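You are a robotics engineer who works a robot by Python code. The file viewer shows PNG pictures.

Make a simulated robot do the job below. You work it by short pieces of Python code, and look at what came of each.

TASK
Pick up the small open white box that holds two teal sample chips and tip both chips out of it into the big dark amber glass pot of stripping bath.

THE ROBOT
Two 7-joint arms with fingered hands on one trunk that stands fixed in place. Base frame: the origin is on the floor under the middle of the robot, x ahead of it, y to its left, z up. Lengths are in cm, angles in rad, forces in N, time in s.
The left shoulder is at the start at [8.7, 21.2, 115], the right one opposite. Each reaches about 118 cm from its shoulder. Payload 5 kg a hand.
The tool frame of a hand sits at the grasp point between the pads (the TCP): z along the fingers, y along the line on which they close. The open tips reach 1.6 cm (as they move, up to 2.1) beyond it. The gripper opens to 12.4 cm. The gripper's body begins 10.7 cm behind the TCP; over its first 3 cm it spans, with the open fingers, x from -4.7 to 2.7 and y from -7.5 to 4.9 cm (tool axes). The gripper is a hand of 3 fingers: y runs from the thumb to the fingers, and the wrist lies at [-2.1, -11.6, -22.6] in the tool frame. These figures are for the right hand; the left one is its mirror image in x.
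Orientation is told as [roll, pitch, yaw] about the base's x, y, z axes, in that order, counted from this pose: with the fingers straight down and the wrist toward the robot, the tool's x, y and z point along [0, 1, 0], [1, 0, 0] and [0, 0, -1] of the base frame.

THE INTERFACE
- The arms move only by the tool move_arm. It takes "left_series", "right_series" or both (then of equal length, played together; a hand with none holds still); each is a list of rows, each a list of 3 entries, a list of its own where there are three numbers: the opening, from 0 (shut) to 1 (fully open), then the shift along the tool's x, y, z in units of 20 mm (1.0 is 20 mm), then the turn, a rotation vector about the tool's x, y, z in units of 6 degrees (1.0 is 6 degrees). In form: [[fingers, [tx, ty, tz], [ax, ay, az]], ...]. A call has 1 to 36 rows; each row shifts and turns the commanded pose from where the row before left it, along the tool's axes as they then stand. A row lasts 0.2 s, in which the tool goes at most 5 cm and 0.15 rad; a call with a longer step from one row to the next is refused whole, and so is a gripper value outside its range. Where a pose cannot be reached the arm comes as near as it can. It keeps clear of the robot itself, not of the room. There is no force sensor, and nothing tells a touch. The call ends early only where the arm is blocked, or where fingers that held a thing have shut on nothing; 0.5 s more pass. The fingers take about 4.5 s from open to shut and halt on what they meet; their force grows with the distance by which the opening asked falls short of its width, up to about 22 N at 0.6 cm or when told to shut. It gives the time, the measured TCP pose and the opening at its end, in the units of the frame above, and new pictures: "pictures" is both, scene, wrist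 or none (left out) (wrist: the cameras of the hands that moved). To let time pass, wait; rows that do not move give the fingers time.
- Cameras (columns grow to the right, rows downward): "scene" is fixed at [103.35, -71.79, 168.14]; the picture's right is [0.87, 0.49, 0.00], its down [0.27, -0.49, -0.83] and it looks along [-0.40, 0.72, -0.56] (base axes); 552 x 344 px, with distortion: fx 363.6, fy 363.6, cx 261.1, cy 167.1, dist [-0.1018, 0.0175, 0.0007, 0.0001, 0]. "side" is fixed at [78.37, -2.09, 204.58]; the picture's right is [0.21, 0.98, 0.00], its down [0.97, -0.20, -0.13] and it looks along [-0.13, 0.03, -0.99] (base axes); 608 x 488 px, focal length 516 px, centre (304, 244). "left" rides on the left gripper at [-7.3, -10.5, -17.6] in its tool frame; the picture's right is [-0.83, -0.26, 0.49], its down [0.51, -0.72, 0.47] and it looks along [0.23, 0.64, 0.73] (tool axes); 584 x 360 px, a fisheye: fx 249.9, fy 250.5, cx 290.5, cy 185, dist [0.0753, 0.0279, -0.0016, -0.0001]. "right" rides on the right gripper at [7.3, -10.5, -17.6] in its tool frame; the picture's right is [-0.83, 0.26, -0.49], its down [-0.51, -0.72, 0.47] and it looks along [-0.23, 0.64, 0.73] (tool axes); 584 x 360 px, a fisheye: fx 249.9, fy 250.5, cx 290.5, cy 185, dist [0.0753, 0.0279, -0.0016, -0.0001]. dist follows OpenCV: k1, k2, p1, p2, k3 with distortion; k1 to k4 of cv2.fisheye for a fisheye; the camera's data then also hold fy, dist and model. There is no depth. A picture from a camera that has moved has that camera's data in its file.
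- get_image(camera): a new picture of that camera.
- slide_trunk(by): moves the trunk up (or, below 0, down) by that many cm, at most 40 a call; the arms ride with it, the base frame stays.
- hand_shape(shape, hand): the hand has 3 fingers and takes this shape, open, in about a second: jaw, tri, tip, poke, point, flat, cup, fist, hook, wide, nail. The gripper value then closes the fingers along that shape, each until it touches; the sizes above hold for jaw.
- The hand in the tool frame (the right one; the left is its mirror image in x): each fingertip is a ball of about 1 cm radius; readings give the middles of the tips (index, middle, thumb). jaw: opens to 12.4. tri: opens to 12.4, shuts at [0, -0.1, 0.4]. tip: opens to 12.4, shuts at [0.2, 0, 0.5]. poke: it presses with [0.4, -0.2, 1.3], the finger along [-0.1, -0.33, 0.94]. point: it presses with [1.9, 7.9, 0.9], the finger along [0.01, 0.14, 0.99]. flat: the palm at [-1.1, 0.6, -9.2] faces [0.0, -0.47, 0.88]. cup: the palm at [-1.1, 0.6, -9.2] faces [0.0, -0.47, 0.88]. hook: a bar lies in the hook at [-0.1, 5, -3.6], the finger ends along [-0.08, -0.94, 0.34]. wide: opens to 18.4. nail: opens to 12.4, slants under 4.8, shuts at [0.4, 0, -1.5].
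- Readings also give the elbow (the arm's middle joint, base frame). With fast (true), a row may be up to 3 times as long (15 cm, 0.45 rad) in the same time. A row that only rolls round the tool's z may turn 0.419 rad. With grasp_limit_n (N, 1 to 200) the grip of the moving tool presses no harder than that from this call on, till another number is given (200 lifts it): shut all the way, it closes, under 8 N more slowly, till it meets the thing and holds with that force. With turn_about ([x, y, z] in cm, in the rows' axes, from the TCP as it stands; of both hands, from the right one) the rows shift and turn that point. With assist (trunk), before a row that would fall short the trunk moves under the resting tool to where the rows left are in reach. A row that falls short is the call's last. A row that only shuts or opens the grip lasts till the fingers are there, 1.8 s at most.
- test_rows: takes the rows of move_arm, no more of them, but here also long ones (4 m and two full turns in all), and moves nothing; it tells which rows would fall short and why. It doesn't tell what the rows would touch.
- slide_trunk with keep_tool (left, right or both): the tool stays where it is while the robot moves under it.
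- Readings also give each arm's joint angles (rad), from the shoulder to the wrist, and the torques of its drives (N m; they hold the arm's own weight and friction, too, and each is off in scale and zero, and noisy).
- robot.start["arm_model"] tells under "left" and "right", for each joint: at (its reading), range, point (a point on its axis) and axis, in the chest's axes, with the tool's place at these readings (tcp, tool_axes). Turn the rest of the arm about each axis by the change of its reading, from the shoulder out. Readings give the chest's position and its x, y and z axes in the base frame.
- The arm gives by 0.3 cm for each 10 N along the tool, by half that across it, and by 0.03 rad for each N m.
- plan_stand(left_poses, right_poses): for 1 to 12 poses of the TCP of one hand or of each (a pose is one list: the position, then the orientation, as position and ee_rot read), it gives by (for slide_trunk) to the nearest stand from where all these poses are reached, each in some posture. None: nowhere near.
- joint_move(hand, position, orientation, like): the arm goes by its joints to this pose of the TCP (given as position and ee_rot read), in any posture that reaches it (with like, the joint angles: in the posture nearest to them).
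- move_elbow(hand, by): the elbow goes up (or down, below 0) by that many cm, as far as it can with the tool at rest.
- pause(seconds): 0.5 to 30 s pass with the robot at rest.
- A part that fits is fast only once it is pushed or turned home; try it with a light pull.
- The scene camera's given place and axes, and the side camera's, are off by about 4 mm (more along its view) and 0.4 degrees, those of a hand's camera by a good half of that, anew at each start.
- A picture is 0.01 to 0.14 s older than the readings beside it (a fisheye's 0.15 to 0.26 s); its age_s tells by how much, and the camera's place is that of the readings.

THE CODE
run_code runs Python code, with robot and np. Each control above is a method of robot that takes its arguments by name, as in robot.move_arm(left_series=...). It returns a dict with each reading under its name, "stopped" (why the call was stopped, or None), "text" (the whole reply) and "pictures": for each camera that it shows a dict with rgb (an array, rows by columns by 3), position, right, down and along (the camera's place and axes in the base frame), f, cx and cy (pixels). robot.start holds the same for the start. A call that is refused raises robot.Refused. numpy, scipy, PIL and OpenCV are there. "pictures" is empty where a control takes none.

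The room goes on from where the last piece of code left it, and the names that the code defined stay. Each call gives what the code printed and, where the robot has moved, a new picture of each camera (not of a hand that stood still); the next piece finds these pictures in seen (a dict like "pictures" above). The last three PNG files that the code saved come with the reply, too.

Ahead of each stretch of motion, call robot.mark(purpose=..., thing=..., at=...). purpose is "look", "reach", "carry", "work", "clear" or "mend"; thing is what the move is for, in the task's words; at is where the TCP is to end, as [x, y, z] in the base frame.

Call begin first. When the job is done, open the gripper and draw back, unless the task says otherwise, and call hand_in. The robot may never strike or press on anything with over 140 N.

Request:
begin()

```text
The code runs in /workdir/runs/start0.
clock: 0.0
left_position: [77.21, 27.98, 141.12]
left_ee_rot: [0.0, 0.0, 0.003]
left_opening: 12.37
left_shape: jaw
left_fingertips: [[-0.94, 7.12, 0.33], [1.56, 7.16, 0.53], [0.0, -7.18, 0.24]]
left_joint angles: [2.402, 0.635, -0.792, 1.384, 1.126, -2.011, 0.525]
left_joint torques: [39.18, -4.49, 11.68, -1.97, -0.7, 1.08, 0.2]
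left_elbow: [46.8, 46.99, 127.62]
right_position: [58.63, -26.96, 143.6]
right_ee_rot: [0.002, 0.0, 0.0]
right_opening: 12.37
right_shape: jaw
right_fingertips: [[0.86, 7.1, 0.41], [-1.55, 7.14, 0.45], [0.05, -7.22, 0.24]]
right_joint angles: [2.705, 0.897, -1.066, 1.751, -1.545, 2.011, -2.293]
right_joint torques: [26.2, -9.66, 11.6, -5.84, -0.79, -0.89, 0.34]
right_elbow: [35.24, -56.6, 133.77]
trunk travel left (down, up): [-34.2, 22.1]
chest position: [7.04, -0.07, 116.14]
chest axes: [[0.8393, 0.0002, -0.5437], [-0.0002, 1.0, 0.0], [0.5437, 0.0001, 0.8393]]
at 0 s; pictures: scene, right, left, side
```

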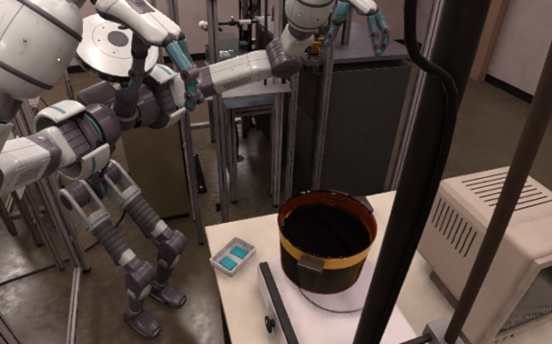

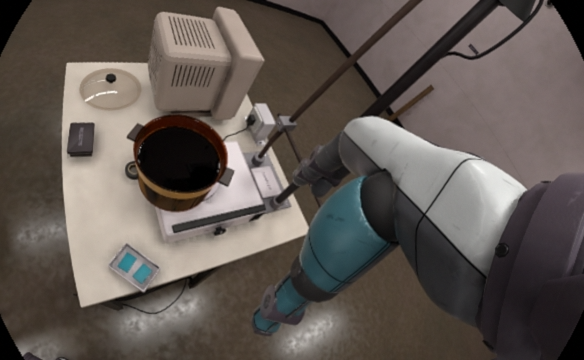

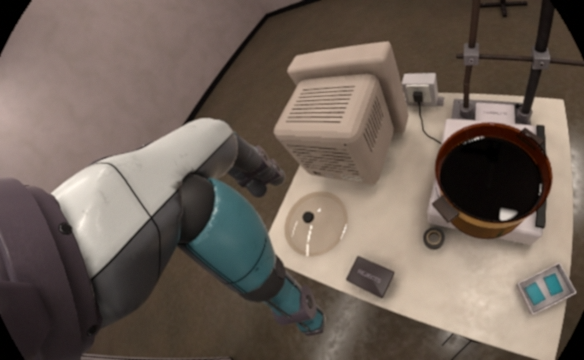

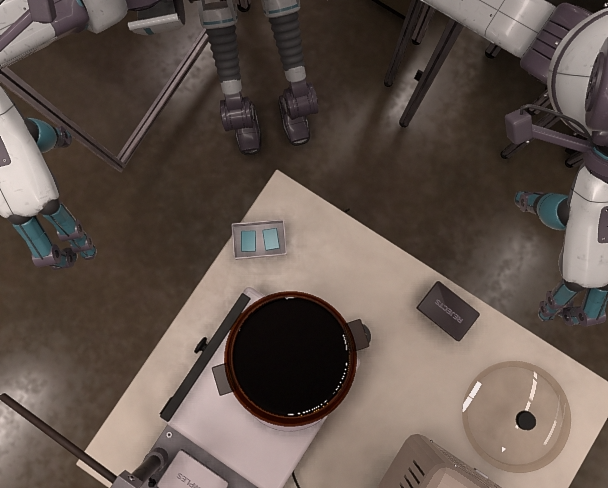

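```python
import numpy as np, cv2
from PIL import Image
s=robot.start
print(s.keys())
for k,v in s['pictures'].items():
    print(k,{a:(b if a!='rgb' else b.shape) for a,b in v.items()})
print(s['arm_model'])
def crop(p,box,z,name):
    im=Image.fromarray(p['rgb']).crop(box)
    im=im.resize((im.width*z,im.height*z),Image.BICUBIC); im.save(name)
P=s['pictures']
crop(P['side'],(200,190,400,440),5,'a.png')
crop(P['scene'],(190,170,400,330),5,'b.png')
crop(P['right'],(60,90,300,320),5,'c.png')
```

```text
dict_keys(['stopped', 'text', 'clock', 'left_position', 'left_ee_rot', 'left_opening', 'left_shape', 'left_fingertips', 'left_joint angles', 'left_joint torques', 'left_elbow', 'right_position', 'right_ee_rot', 'right_opening', 'right_shape', 'right_fingertips', 'right_joint angles', 'right_joint torques', 'right_elbow', 'trunk travel left (down, up)', 'chest position', 'chest axes', 'pictures', 'arm_model'])
scene {'position': array([103.35, -71.79, 168.14]), 'right': array([0.8735, 0.4869, 0.    ]), 'down': array([ 0.2737, -0.4911, -0.827 ]), 'along': array([-0.4026,  0.7223, -0.5622]), 'f': 363.6, 'cx': 261.1, 'cy': 167.1, 'fy': 363.6, 'dist': array([-1.018e-01,  1.750e-02,  7.000e-04,  1.000e-04,  0.000e+00]), 'model': 'radial', 'age_s': 0.063, 'rgb': (344, 552, 3)}
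right {'position': array([ 48.37, -19.56, 161.22]), 'right': array([ 0.2611, -0.8304,  0.4922]), 'down': array([-0.722 , -0.5064, -0.4714]), 'along': array([ 0.6407, -0.2322, -0.7317]), 'f': 249.9, 'cx': 290.5, 'cy': 185.0, 'fy': 250.5, 'dist': array([ 0.0753,  0.0279, -0.0016, -0.0001]), 'model': 'fisheye', 'age_s': 0.224, 'rgb': (360, 584, 3)}
left {'position': array([ 66.89,  20.65, 158.47]), 'right': array([-0.2615, -0.8296, -0.4934]), 'down': array([-0.7217,  0.5075, -0.4708]), 'along': array([ 0.6409,  0.233 , -0.7314]), 'f': 249.9, 'cx': 290.5, 'cy': 185.0, 'fy': 250.5, 'dist': array([ 0.0753,  0.0279, -0.0016, -0.0001]), 'model': 'fisheye', 'age_s': 0.22, 'rgb': (360, 584, 3)}
side {'position': array([ 78.37,  -2.09, 204.58]), 'right': array([0.2061, 0.9785, 0.    ]), 'down': array([ 0.9702, -0.2043, -0.13  ]), 'along': array([-0.1272,  0.0268, -0.9915]), 'f': 515.7, 'cx': 304.0, 'cy': 244.0, 'age_s': 0.048, 'rgb': (488, 608, 3)}
{'left': {'at': [2.40227, 0.63582, -0.79168, 1.38492, 1.12504, -2.0101, 0.525], 'range': [[-1.15192, 2.96706], [-0.40143, 2.56563], [-2.56563, 2.56563], [0.03491, 2.51327], [-2.86234, 2.86234], [-2.00713, 2.00713], [-3.00197, 3.00197]], 'point': [[2.0, 12.79, 0.0], [2.0, 21.17, 0.0], [9.78, 29.7, 8.53], [27.09, 47.53, 31.26], [27.31, 43.61, 45.3], [23.4, 30.01, 71.79], [28.57, 30.01, 69.9]], 'axis': [[0.0, -1.0, 0.0], [-0.739, 0.0, 0.6737], [-0.542, -0.5939, -0.5945], [0.807, -0.5653, -0.171], [0.1303, 0.4528, -0.882], [-0.1718, -0.8659, -0.4699], [-0.9392, 0.0, 0.3434]], 'slides': [False, False, False, False, False, False, False], 'tcp': [45.38, 27.87, 59.15], 'tool_axes': [[-0.0004, 1.0, -0.001], [0.8395, 0.0008, 0.5434], [0.5434, -0.0006, -0.8395]]}, 'right': {'at': [2.70491, 0.89675, -1.06622, 1.75126, -1.54531, 2.00992, -2.29406], 'range':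 [[-1.15192, 2.96706], [-0.40143, 2.56563], [-2.56563, 2.56563], [0.03491, 2.51327], [-2.86234, 2.86234], [-2.00713, 2.00713], [-3.00197, 3.00197]], 'point': [[2.0, -12.8, 0.0], [2.0, -21.17, 0.0], [5.79, -32.39, 8.12], [14.09, -56.59, 30.01], [12.19, -49.42, 42.57], [6.37, -29.07, 63.87], [11.54, -29.07, 61.98]], 'axis': [[0.0, -1.0, 0.0], [0.9061, 0.0, -0.423], [0.264, -0.7814, 0.5655], [-0.953, -0.3017, 0.028], [-0.1938, 0.6777, 0.7094], [-0.2572, 0.6627, -0.7034], [0.9393, 0.0004, -0.3432]], 'slides': [False, False, False, False, False, False, False], 'tcp': [28.35, -26.92, 51.24], 'tool_axes': [[0.0, 1.0, 0.0011], [0.8393, -0.0006, 0.5436], [0.5436, 0.0009, -0.8393]]}}
at 0 s; pictures: a.png, b.png, c.png
```

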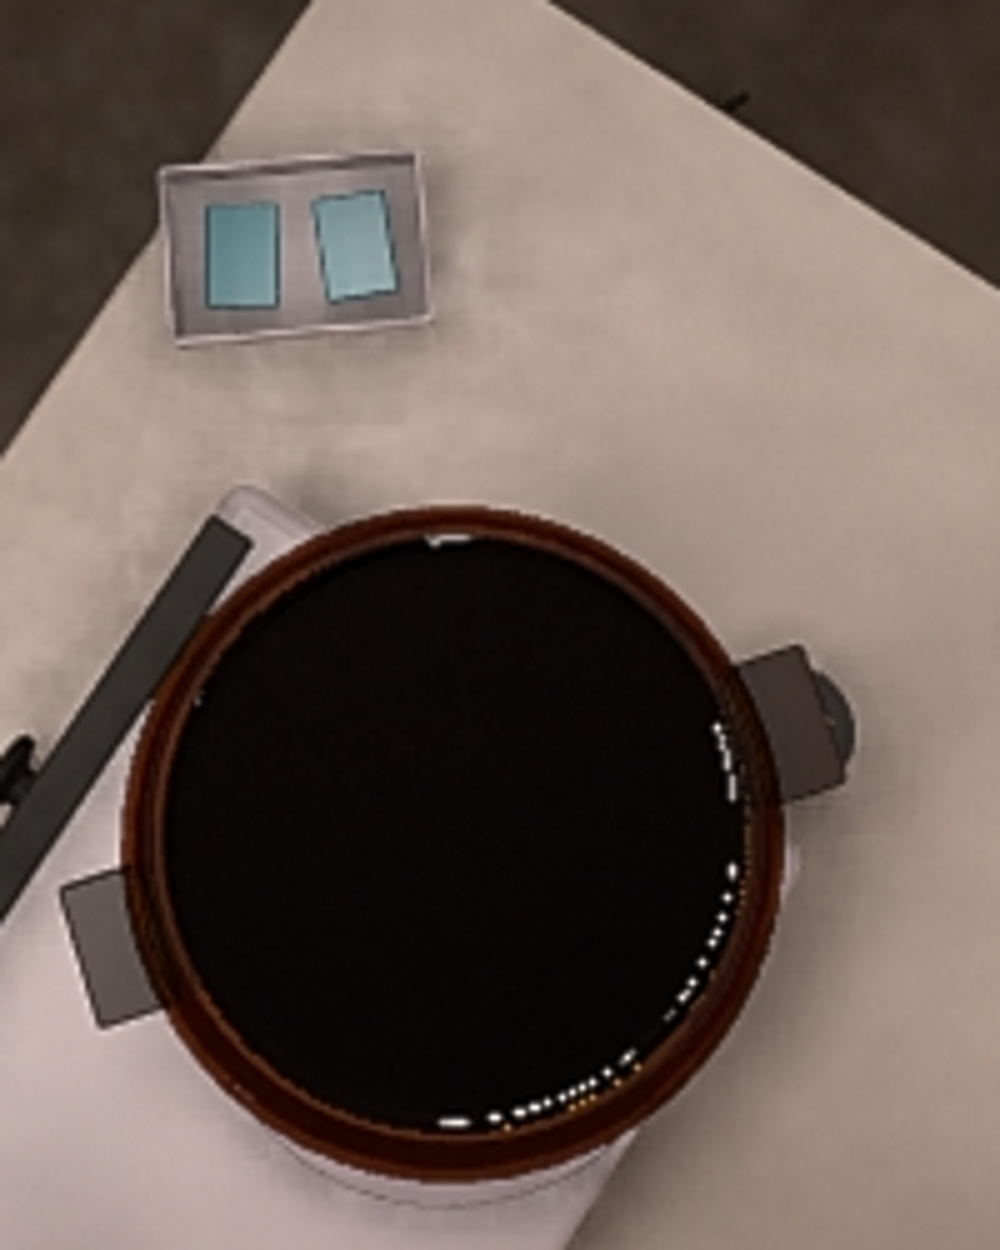

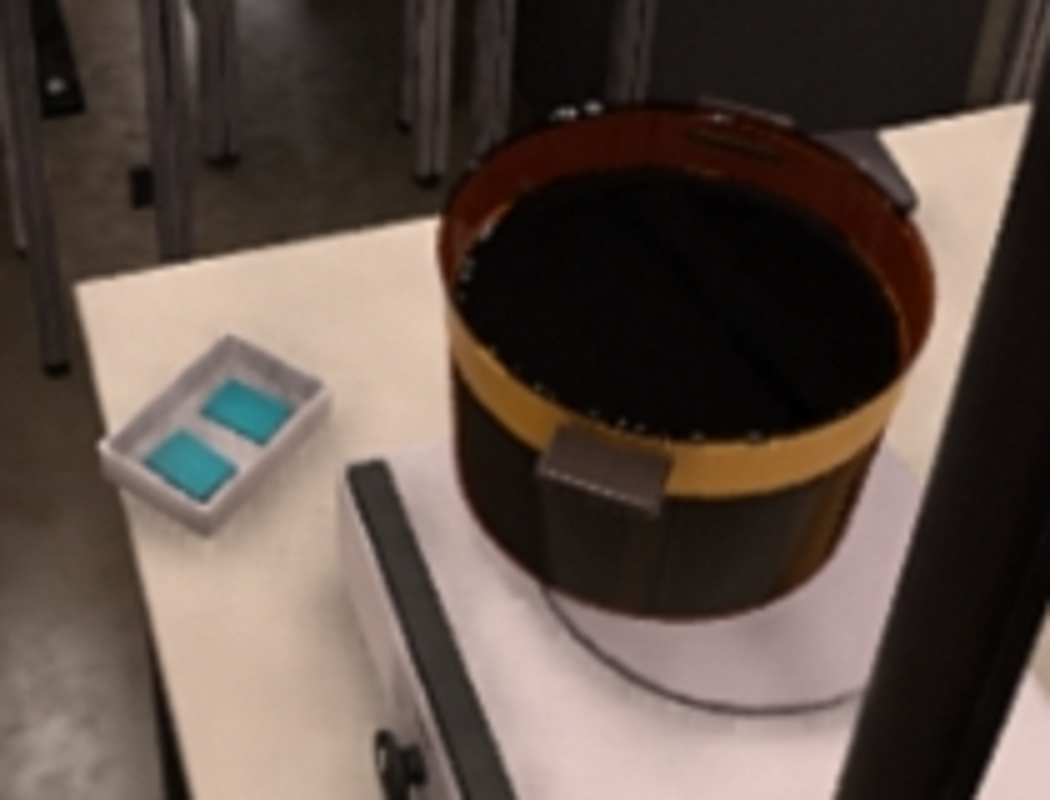

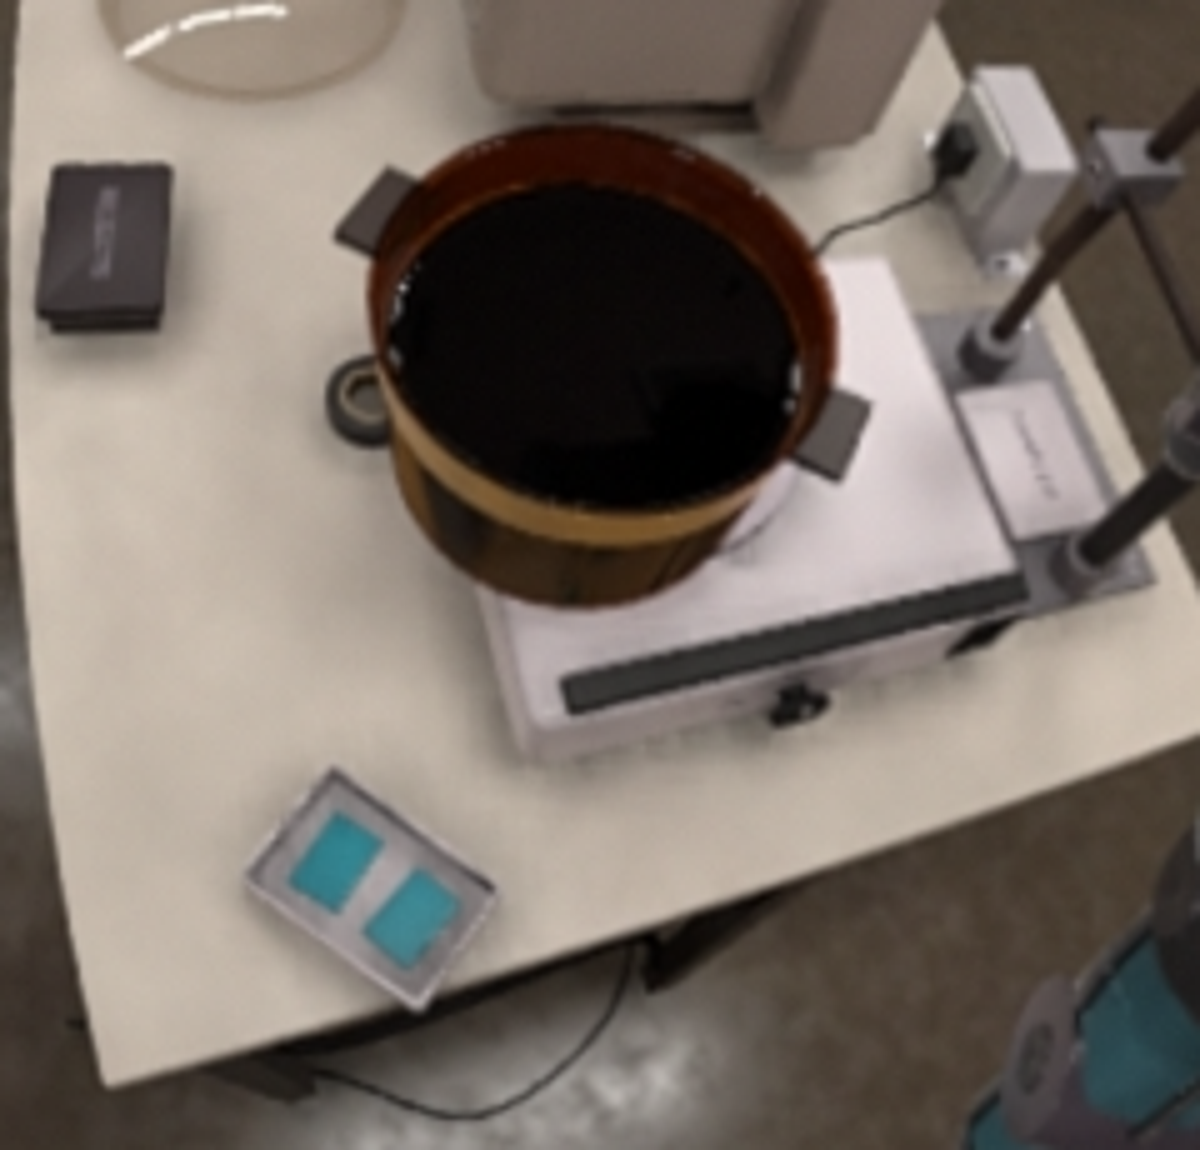

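```python
def ray(p,u,v):
    m=p.get('model'); K=np.array([[p['f'],0,p['cx']],[0,p.get('fy',p['f']),p['cy']],[0,0,1.]])
    pt=np.array([[[u,v]]],float)
    if m=='fisheye': x,y=cv2.fisheye.undistortPoints(pt,K,np.array(p['dist'],float))[0,0]
    elif m=='radial': x,y=cv2.undistortPoints(pt,K,np.array(p['dist'],float))[0,0]
    else: x,y=(u-p['cx'])/p['f'],(v-p['cy'])/p['f']
    d=x*p['right']+y*p['down']+p['along']; return np.array(p['position'],float),d/np.linalg.norm(d)
def proj(p,X):
    X=np.atleast_2d(np.array(X,float))-p['position']
    c=np.stack([X@p['right'],X@p['down'],X@p['along']],1)
    m=p.get('model'); K=np.array([[p['f'],0,p['cx']],[0,p.get('fy',p['f']),p['cy']],[0,0,1.]])
    if m=='fisheye': return cv2.fisheye.projectPoints(c[None],np.zeros(3),np.zeros(3),K,np.array(p['dist'],float))[0][0]
    return cv2.projectPoints(c,np.zeros(3),np.zeros(3),K,np.array(p['dist'],float) if m else np.zeros(5))[0][:,0]
def tri(obs):
    A=np.zeros((3,3));b=np.zeros(3);rs=[]
    for p,u,v in obs:
        o,d=ray(p,u,v);M=np.eye(3)-np.outer(d,d);A+=M;b+=M@o;rs.append((o,M))
    X=np.linalg.solve(A,b); return X,[round(float(np.linalg.norm(M@(X-o))),2) for o,M in rs]
def onz(p,u,v,z):
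    o,d=ray(p,u,v); return o+d*(z-o[2])/d[2]
np.set_printoptions(precision=2,suppress=True)
def multi(items,name,z=10):
    ims=[Image.fromarray(p['rgb']).crop(b).resize(((b[2]-b[0])*z,(b[3]-b[1])*z),Image.BICUBIC) for p,b in items]
    W=sum(i.width for i in ims);H=max(i.height for i in ims);o=Image.new('RGB',(W,H));x=0
    for i in ims:o.paste(i,(x,0));x+=i.width
    o.save(name)
multi([(P['side'],(225,205,295,275)),(P['scene'],(200,220,270,290))],'a.png')
multi([(P['right'],(100,235,170,305)),(P['left'],(510,255,580,325))],'b.png')
crop(P['left'],(400,60,584,340),4,'c.png')
```

```text
at 0 s; pictures: a.png, b.png, c.png
```

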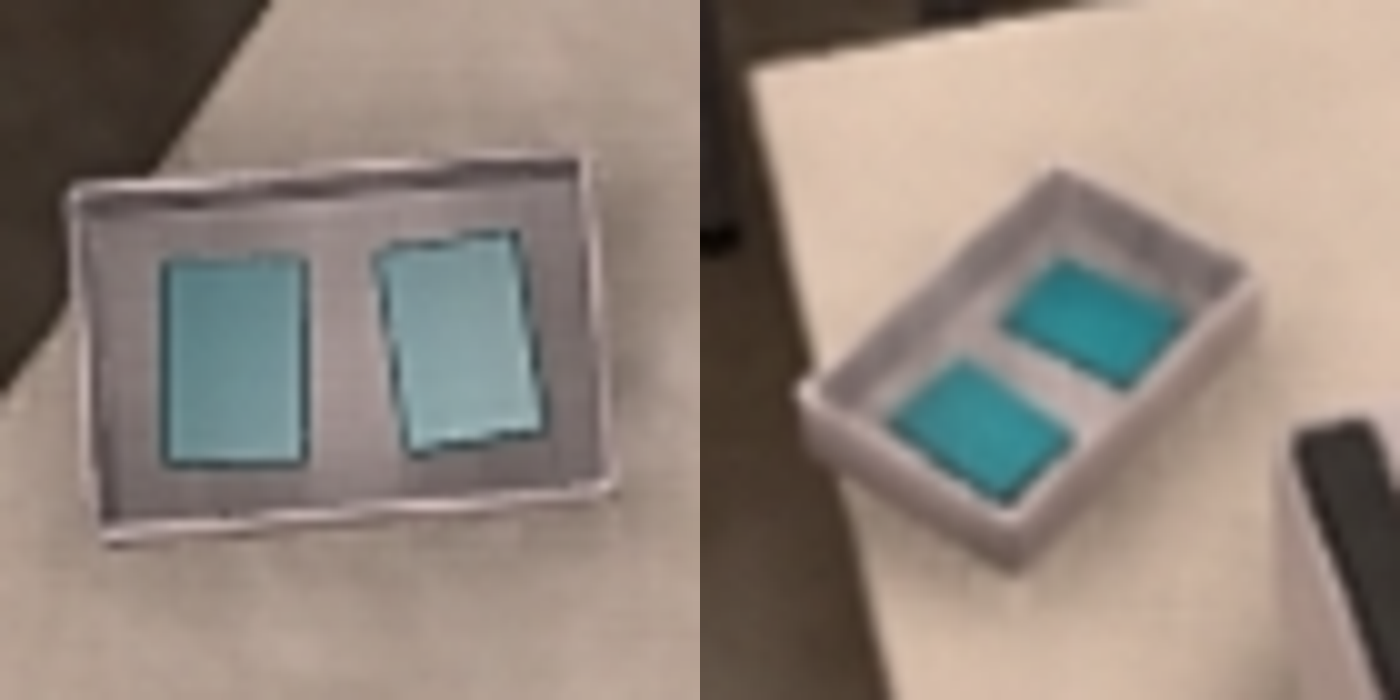

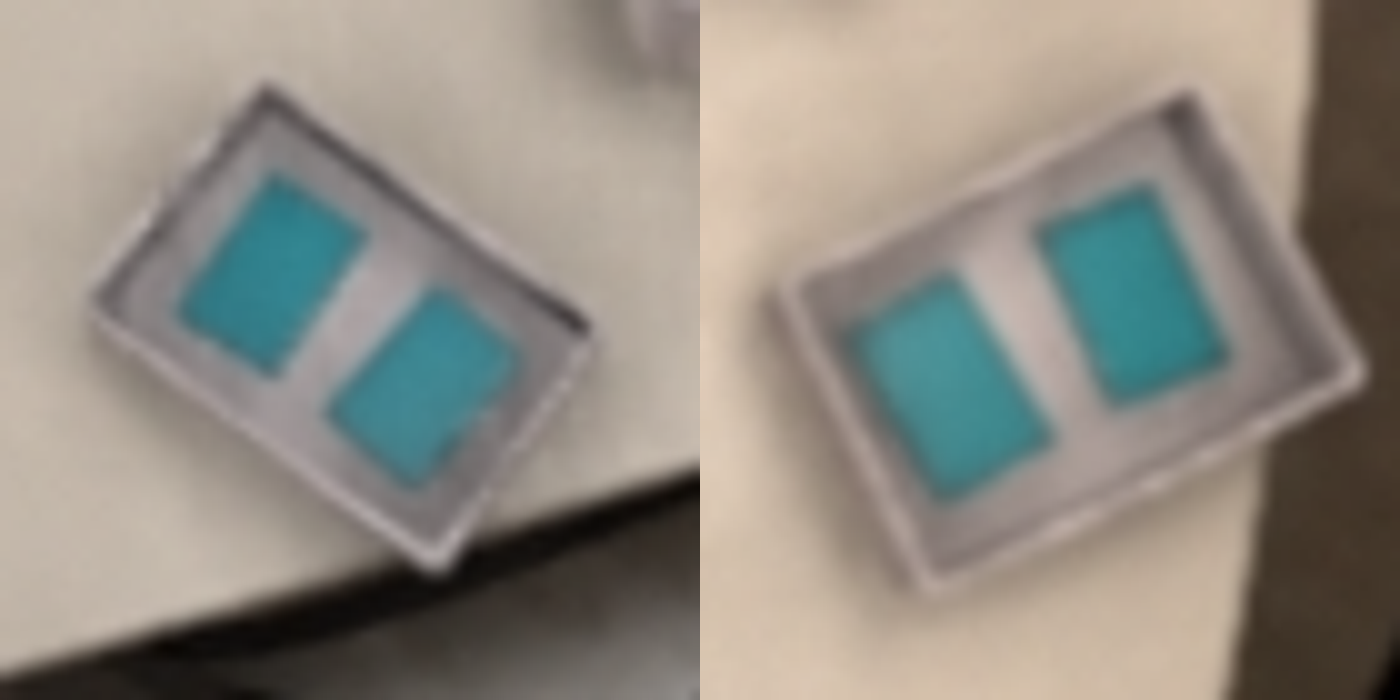

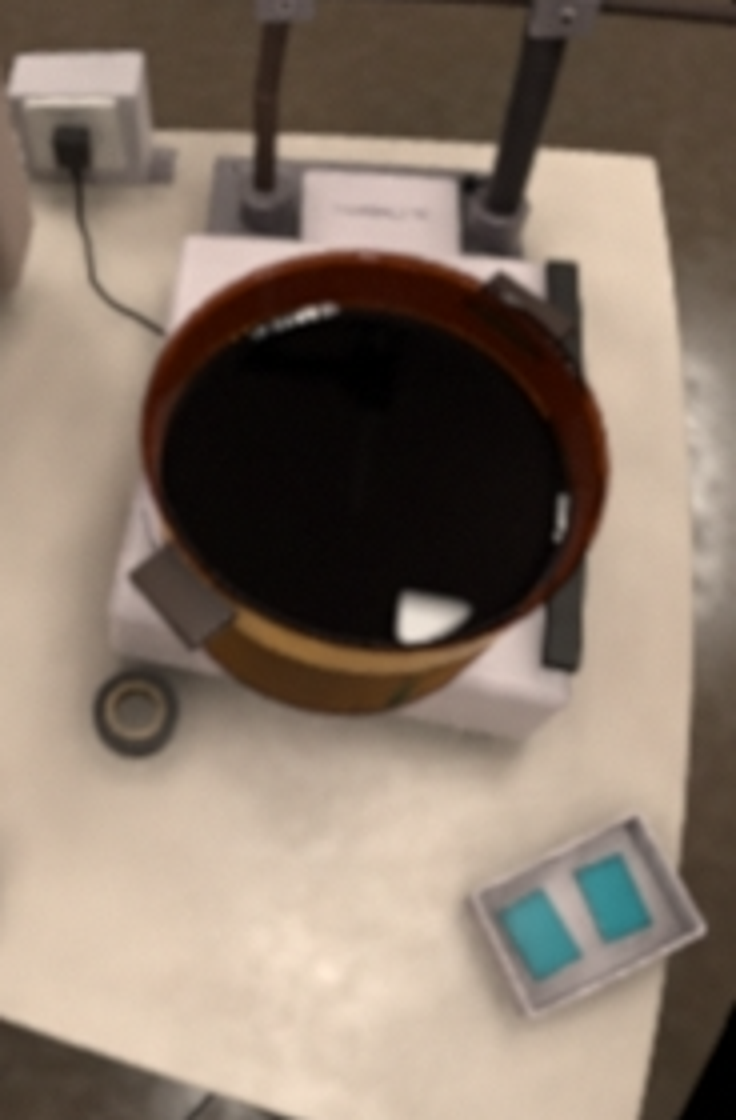

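```python
org={'side':(225,205),'scene':(200,220),'right':(100,235),'left':(510,255)}
def T(d,org=org,z=10,PP=P):
    return tri([(PP[k],org[k][0]+v[0]/z-.5,org[k][1]+v[1]/z-.5) for k,v in d.items()])
C={'A':dict(side=(70,190),scene=(100,392),right=(440,572),left=(668,378)),
'B':dict(side=(588,150),scene=(357,168),right=(88,308),left=(228,595)),
'C':dict(side=(612,492),scene=(560,272),right=(265,80),left=(78,283)),
'D':dict(side=(103,545),scene=(315,525),right=(598,335),left=(495,88)),
'c1A':dict(side=(163,260),scene=(188,420),right=(412,495),left=(532,365)),
'c1B':dict(side=(307,258),scene=(262,355),right=(325,412),left=(410,410)),
'c1C':dict(side=(307,465),scene=(378,437),right=(437,283),left=(333,228)),
'c2A':dict(side=(376,252),scene=(300,322),right=(275,380),left=(358,442)),
'c2B':dict(side=(518,232),scene=(360,253),right=(176,312),left=(242,505)),
'c2D':dict(side=(410,456),scene=(425,392),right=(370,232),left=(252,268)),
}
R_={}
for k,d in C.items():
    X,e=T(d);R_[k]=X;print(k,X,e)
for a,b in ['AB','BC','CD','DA']: d=R_[b]-R_[a];print(a,b,np.linalg.norm(d),np.degrees(np.arctan2(d[1],d[0])))
print('table corner',tri([(P['side'],277.5,169.5),(P['scene'],204.6,226.7),(P['right'],60+105/5-.5,90+1087/5-.5)]))
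print('table corner2',tri([(P['side'],77,465),(P['left'],400+655/4-.5,60+155/4-.5),(P['right'],309,232)]))
# pot handles
print('handle R', tri([(P['side'],200+62/5-.5,190+890/5-.5),(P['scene'],190+540/5-.5,170+472/5-.5),(P['right'],60+838/5-.5,90+480/5-.5)]))
print('handle R2', tri([(P['side'],200+103/5-.5,190+1027/5-.5),(P['scene'],190+657/5-.5,170+505/5-.5),(P['right'],60+873/5-.5,90+402/5-.5)]))
print('handle L', tri([(P['side'],200+802/5-.5,190+646/5-.5),(P['left'],400+195/4-.5,60+648/4-.5),(P['right'],60+335/5-.5,90+235/5-.5)]))
from scipy.optimize import least_squares
rim={'side':((200,190),5,[(460,505),(122,840),(460,1183),(787,840),(230,595),(700,615),(225,1090),(690,1075)]),
'scene':((190,170),5,[(437,240),(935,290),(650,100),(700,445),(520,392),(850,410),(500,140),(850,160)]),
'right':((60,90),5,[(368,295),(838,340),(590,122),(620,515),(450,450),(760,480),(760,185),(450,160)]),
'left':((400,60),4,[(140,430),(608,480),(370,250),(390,648),(220,295),(550,590)])}
def res(q):
    r=[]
    for k,(o,z,pts) in rim.items():
        for u,v in pts:
            X=onz(P[k],o[0]+u/z-.5,o[1]+v/z-.5,q[2]); r.append(np.hypot(X[0]-q[0],X[1]-q[1])-q[3])
    return r
f=least_squares(res,[85,-5,105,12]);print(f.x,np.array(f.fun))
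pot=f.x
rim={'side':((200,190),5,[(460,535),(165,830),(460,1133),(745,840)]),
'scene':((190,170),5,[(458,290),(640,168),(900,340),(800,215)]),
'right':((60,90),5,[(388,330),(580,183),(800,380),(740,245)]),
'left':((400,60),4,[(162,470),(370,308),(568,510),(500,362)])}
f=least_squares(res,[85,-5,105,12]);print('liquid',f.x,np.array(f.fun))
print('strip',tri([(P['side'],200+215/5-.5,190+515/5-.5),(P['scene'],190+347/5-.5,170+467/5-.5),(P['right'],60+568/5-.5,90+712/5-.5),(P['left'],400+580/4-.5,60+665/4-.5)]))
```

```text
A [ 54.66 -14.59  84.59] [0.02, 0.81, 0.24, 0.68]
B [56.16 -2.44 84.14] [0.02, 0.91, 0.35, 0.74]
C [64.29 -3.37 84.49] [0.14, 0.95, 0.16, 0.87]
D [ 62.79 -15.37  84.24] [0.27, 0.79, 0.06, 0.55]
c1A [ 56.42 -12.79  82.54] [0.14, 0.79, 0.16, 0.78]
c1B [57.14 -9.47 82.65] [0.09, 0.97, 0.29, 0.88]
c1C [ 61.96 -10.43  82.64] [0.08, 0.94, 0.24, 0.8]
c2A [57.3  -7.8  82.66] [0.09, 0.83, 0.22, 0.77]
c2B [57.52 -4.41 82.74] [0.07, 0.96, 0.26, 0.83]
c2D [62.25 -8.03 82.54] [0.04, 1.01, 0.3, 0.78]
A B 12.24758497120728 82.92713834817819
B C 8.186610392123336 -6.543079162136501
C D 12.094693136447608 -97.1115619303298
D A 8.180950753058667 174.49052385530578
table corner (array([43.  , -1.68, 81.91]), [0.46, 0.69, 0.28])
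table corner2 (array([101.57, -59.31,  82.16]), [0.23, 0.41, 0.47])
handle R (array([ 84.69, -21.02, 106.33]), [0.24, 0.47, 0.29])
handle R2 (array([ 89.92, -20.47, 106.62]), [0.19, 0.47, 0.29])
handle L (array([ 82.12,   8.17, 105.71]), [0.3, 0.29, 0.04])
[ 86.    -6.34 107.94  12.14] [ 0.12 -0.01  0.03  0.17  0.04  0.16 -0.02 -0.08  0.74 -0.91  0.05  0.27
  1.01 -0.62  0.59 -0.79  0.02 -0.14  0.32 -0.25 -0.3  -0.19  0.34  0.03
  0.82 -0.79  0.03 -0.2   0.28 -0.75]
liquid [ 85.98  -6.27 103.58  11.22] [ 0.01 -0.01  0.09 -0.14  0.58  0.42 -0.87 -0.87 -0.08  0.46 -0.03  0.5
  0.57  0.22 -0.57 -0.3 ]
strip (array([ 71.65, -14.31,  92.37]), [0.05, 0.89, 0.16, 0.78])
at 0 s; pictures: none, as the robot has not moved
```

```python
from scipy.spatial.transform import Rotation as Rot
OBS={}
for k,d in C.items(): OBS[k]=[(c,org[c][0]+v[0]/10-.5,org[c][1]+v[1]/10-.5) for c,v in d.items()]
OBS['tc']=[('side',277.5,169.5),('scene',204.6,226.7),('right',60+105/5-.5,90+1087/5-.5)]
OBS['tc2']=[('side',77,465),('left',400+655/4-.5,60+155/4-.5),('right',309,232)]
OBS['hR']=[('side',200+62/5-.5,190+890/5-.5),('scene',190+540/5-.5,170+472/5-.5),('right',60+838/5-.5,90+480/5-.5)]
OBS['hR2']=[('side',200+103/5-.5,190+1027/5-.5),('scene',190+657/5-.5,170+505/5-.5),('right',60+873/5-.5,90+402/5-.5)]
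OBS['hL']=[('side',200+802/5-.5,190+646/5-.5),('left',400+195/4-.5,60+648/4-.5),('right',60+335/5-.5,90+235/5-.5)]
OBS['st']=[('side',200+215/5-.5,190+515/5-.5),('scene',190+347/5-.5,170+467/5-.5),('right',60+568/5-.5,90+712/5-.5),('left',400+580/4-.5,60+665/4-.5)]
def adj(p,q):
    p=dict(p);B=np.stack([p['right'],p['down'],p['along']],1)
    p['position']=p['position']+B@q[:3];B=B@Rot.from_rotvec(q[3:]).as_matrix()
    p['right'],p['down'],p['along']=B.T;return p
def BA(OBS,PP,mount):
    cams=sorted(set(mount.values()));names=list(OBS)
    sig={'side':[.3,.3,.6,.005,.005,.005],'scene':[.3,.3,.6,.005,.005,.005],'left':[.2,.2,.3,.004,.004,.004],'right':[.2,.2,.3,.004,.004,.004]}
    X0=np.array([tri([(PP[c],u,v) for c,u,v in OBS[n]])[0] for n in names])
    def un(x):
        q={c:x[6*i:6*i+6] for i,c in enumerate(cams)};return q,{k:adj(PP[k],q[mount[k]]) for k in mount},x[6*len(cams):].reshape(-1,3)
    def r(x):
        q,Q,X=un(x);o=[q[c]/sig[c] for c in cams]
        for n,Xn in zip(names,X):
            for c,u,v in OBS[n]: o.append((proj(Q[c],Xn)[0]-[u,v])/.5)
        return np.concatenate(o)
    f=least_squares(r,np.r_[np.zeros(6*len(cams)),X0.ravel()],loss='soft_l1',x_scale='jac')
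    q,Q,X=un(f.x);print('rms',np.sqrt(np.mean(f.fun[6*len(cams):]**2))*.5)
    for c in cams:print(c,q[c][:3],np.degrees(q[c][3:]))
    return q,Q,dict(zip(names,X))
qq,Q,X=BA(OBS,P,{k:k for k in P})
for k,v in X.items():print(k,v)
print('clamp big',tri([(Q['left'],540,60),(Q['side'],127,483),(Q['scene'],440,338)]))
print('clamp big',tri([(Q['left'],540,60),(Q['side'],127,483)]))
print('clamp small',tri([(Q['left'],471,56),(Q['right'],287,123),(Q['scene'],440,338)]))
print('base big',tri([(Q['left'],524,113),(Q['right'],277,202),(Q['side'],157,457)]))
print('base small',tri([(Q['left'],466,109),(Q['right'],259,157)]))
crop(P['side'],(0,170,130,290),8,'a.png');crop(P['scene'],(150,30,230,130),8,'b.png');crop(P['right'],(220,100,420,350),4,'c.png')
```

```text
rms 0.2759367110445387
left [ 0.17 -0.02  0.02] [-0.43  0.04  0.03]
right [-0.05  0.05 -0.25] [-0.07 -0.02  0.12]
scene [ 0.24 -0.06 -0.17] [-0.31  0.39 -0.29]
side [ 0.11  0.08 -0.17] [-0.03  0.12  0.02]
A [ 54.72 -14.41  83.87]
B [56.24 -2.16 83.39]
C [64.45 -3.12 83.71]
D [ 62.9  -15.19  83.49]
c1A [ 56.5  -12.61  81.78]
c1B [57.24 -9.26 81.87]
c1C [ 62.09 -10.22  81.85]
c2A [57.39 -7.58 81.89]
c2B [57.62 -4.15 81.95]
c2D [62.39 -7.8  81.74]
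tc [42.98 -1.01 80.3 ]
tc2 [101.83 -59.7   81.3 ]
hR [ 85.18 -20.85 105.67]
hR2 [ 90.44 -20.28 105.94]
hL [ 82.07   8.33 105.58]
st [ 71.83 -14.12  91.65]
clamp big (array([104.82, -35.2 , 113.86]), [5.44, 4.76, 9.83])
clamp big (array([101.81, -38.67, 108.4 ]), [0.25, 0.25])
clamp small (array([115.87, -26.93, 109.04]), [0.66, 0.83, 0.38])
base big (array([103.55, -40.45,  85.2 ]), [0.42, 0.38, 0.43])
base small (array([117.98, -26.5 ,  85.52]), [0.43, 0.43])
at 0 s; pictures: a.png, b.png, c.png
```

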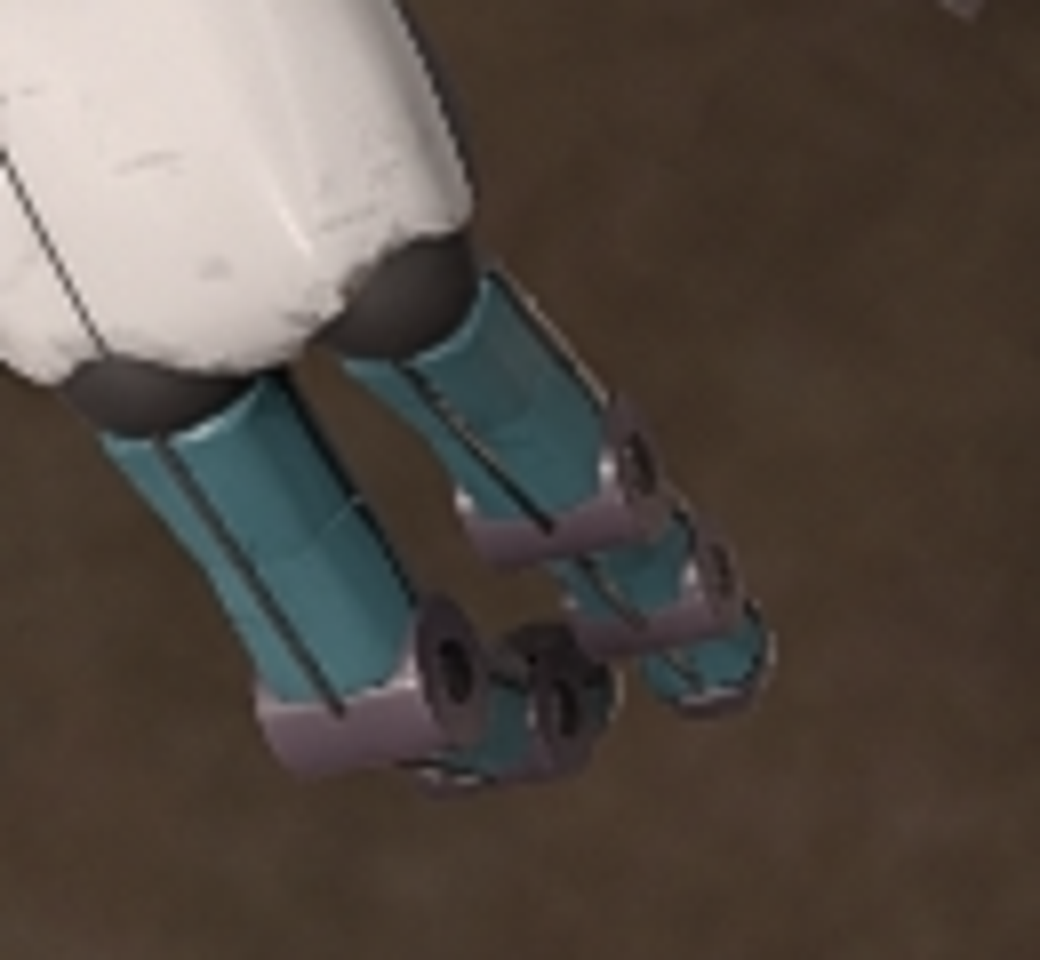

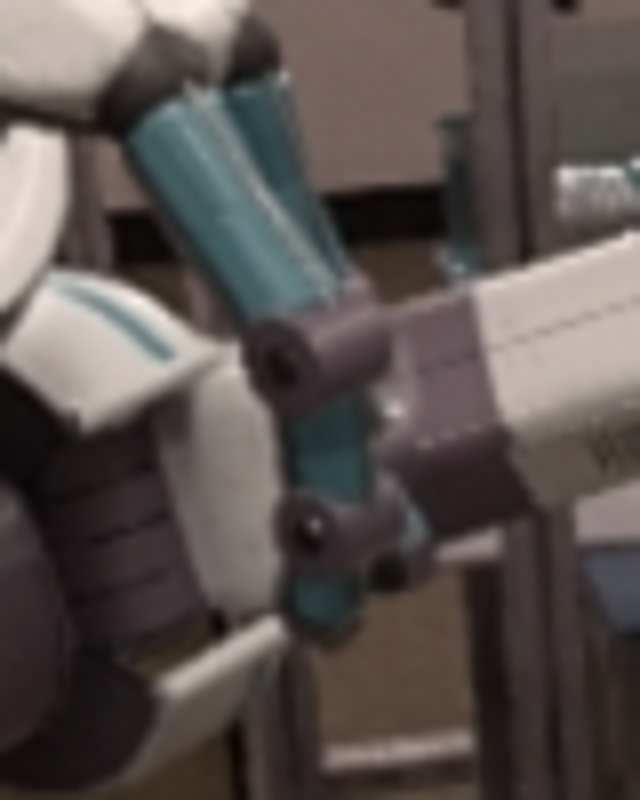

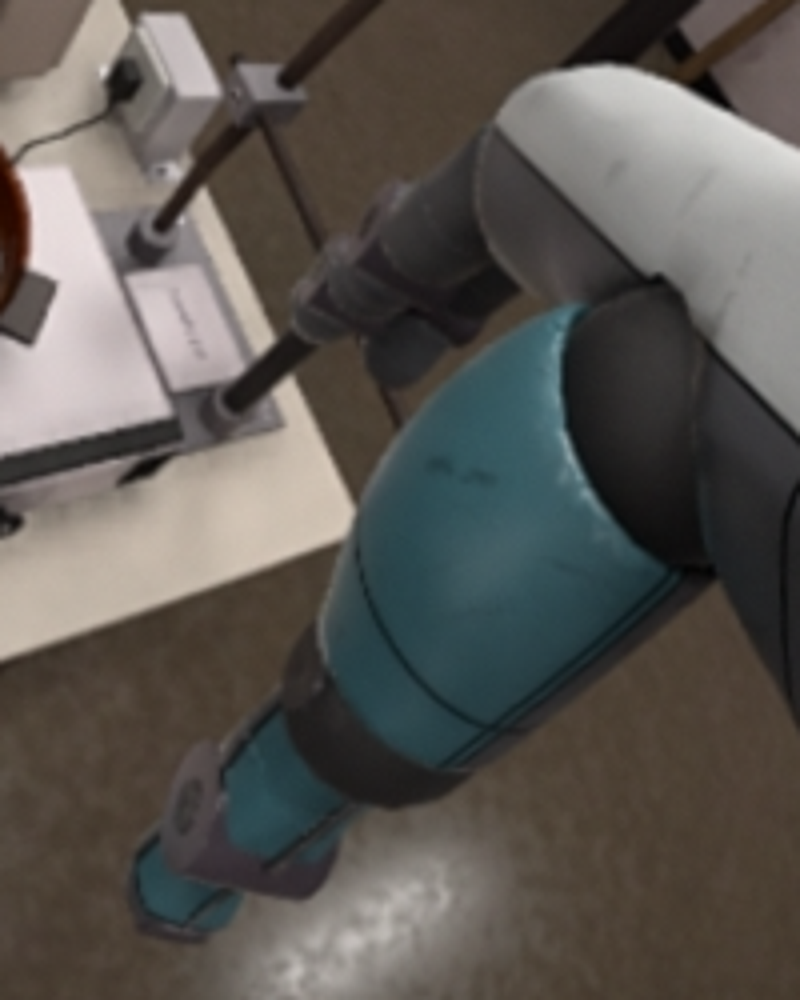

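```python
print('rod end',onz(Q['side'],2,397,108.5),'plate corner',onz(Q['side'],248,286.5,91.3))
R0=np.array([[0,1,0],[1,0,0],[0,0,-1.]]).T
def Rof(e): return Rot.from_euler('xyz',e).as_matrix()@R0
def eof(R): return Rot.from_matrix(R@R0.T).as_euler('xyz')
def Rt(roll,yaw,pitch=0): return Rof(np.radians([roll,pitch,yaw]))
def pose(r): return np.array(r['right_position'],float),Rof(r['right_ee_rot'])
def rows(p,R,path):
    out=[]
    for g,p2,R2 in path:
        out.append([float(g),(R.T@(p2-p)/2).tolist(),(np.degrees(Rot.from_matrix(R.T@R2).as_rotvec())/6).tolist()]);p,R=p2,R2
    return out
def slerp(Ra,Rb,t): return Ra@Rot.from_rotvec(t*Rot.from_matrix(Ra.T@Rb).as_rotvec()).as_matrix()
sm=lambda t:t*t*(3-2*t)
def line(p,R,p2,R2,n,g0,g1=None):
    g1=g0 if g1 is None else g1
    return [(g0+(g1-g0)*i/n,p+(p2-p)*sm(i/n),slerp(R,R2,sm(i/n))) for i in range(1,n+1)]
p,R=pose(s)
Rg=Rt(-20,-7);print(Rg)
A=np.array
path=[(.85,A([59.7,-7.3,93]),Rg),(.85,A([59.7,-7.3,83.5]),Rg),(.6,A([60,-7.3,105]),Rg),(.6,A([68,-5,114]),Rg),(.6,A([86.5,1,113]),Rg),
(.6,A([86.5,-1,114]),Rt(25,-7)),(.6,A([86,-5,116]),Rt(70,-7)),(.6,A([85.6,-10,117]),Rt(105,-7)),(.6,A([85.6,-11,119]),Rt(120,-7))]
t=robot.test_rows(right_series=rows(p,R,path));print(t['text'])
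```

```text
rod end [ 82.27 -58.46 108.5 ] plate corner [ 70.71 -12.68  91.3 ]
[[ 0.11  0.99 -0.04]
 [ 0.93 -0.12 -0.34]
 [-0.34  0.   -0.94]]
every row is in reach
right fingertips at the last pose, as now bent (base frame): [[92.7, -12.0, 120.1], [93.0, -10.7, 117.9], [78.6, -10.0, 119.2]]
at 0 s; pictures: scene, side
```

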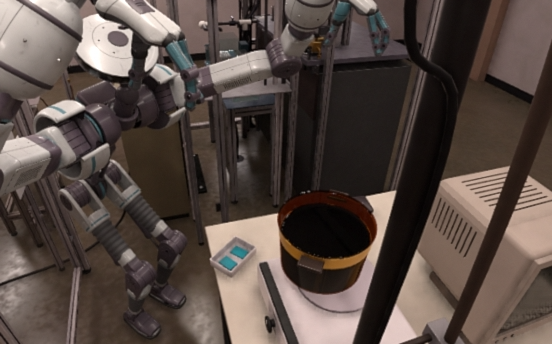

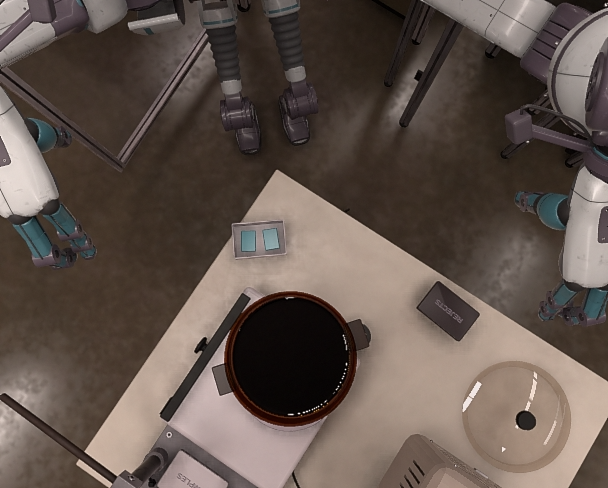

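```python
robot.mark(purpose='reach',thing='small open white box',at=[59.7,-7.3,83.5])
r=robot.move_arm(right_series=rows(p,R,line(p,R,A([59.75,-7.2,92.5]),Rg,22,1,.86)),pictures='both')
print(r['text']);P1=r['pictures']
crop(P1['right'],(100,150,380,360),5,'a.png');crop(P1['scene'],(170,170,300,300),7,'b.png');crop(P1['side'],(200,160,340,310),6,'c.png')
```

```text
clock: 5.0
left_position: [77.17, 28.0, 141.14]
left_ee_rot: [0.0, 0.0, 0.003]
left_opening: 12.37
left_shape: jaw
left_fingertips: [[-0.94, 7.12, 0.33], [1.56, 7.16, 0.53], [0.0, -7.18, 0.24]]
left_joint angles: [2.402, 0.637, -0.791, 1.386, 1.124, -2.011, 0.525]
left_joint torques: [39.3, -4.3, 11.38, -1.32, -0.61, 1.01, 0.14]
left_elbow: [46.8, 46.99, 127.62]
right_position: [59.86, -7.14, 92.61]
right_ee_rot: [-0.344, 0.0, -0.117]
right_opening: 10.73
right_shape: jaw
right_fingertips: [[0.86, 6.32, 0.42], [-1.54, 6.35, 0.44], [0.03, -6.57, 0.43]]
right_joint angles: [2.447, 0.541, -1.89, 2.272, -2.035, 1.74, -1.431]
right_joint torques: [33.87, 1.01, 16.19, -1.4, -1.2, 0.71, 0.33]
right_elbow: [49.66, -42.95, 126.91]
right joints allow a turn about the tool's z of: [4.538, -1.222]
trunk travel left (down, up): [-34.2, 22.1]
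chest position: [7.01, -0.06, 116.17]
chest axes: [[0.8396, 0.0, -0.5432], [0.0, 1.0, -0.0001], [0.5432, 0.0001, 0.8396]]
Traceback (most recent call last):
  File "code6", line 5, in <module>
    crop(P1['right'],(100,150,380,360),5,'a.png');crop(P1['scene'],(170,170,300,300),7,'b.png');crop(P1['side'],(200,160,340,310),6,'c.png')
                                                                                                     ~~^^^^^^^^
KeyError: 'side'
at 5 s; pictures: scene, right, side, a.png, b.png
```

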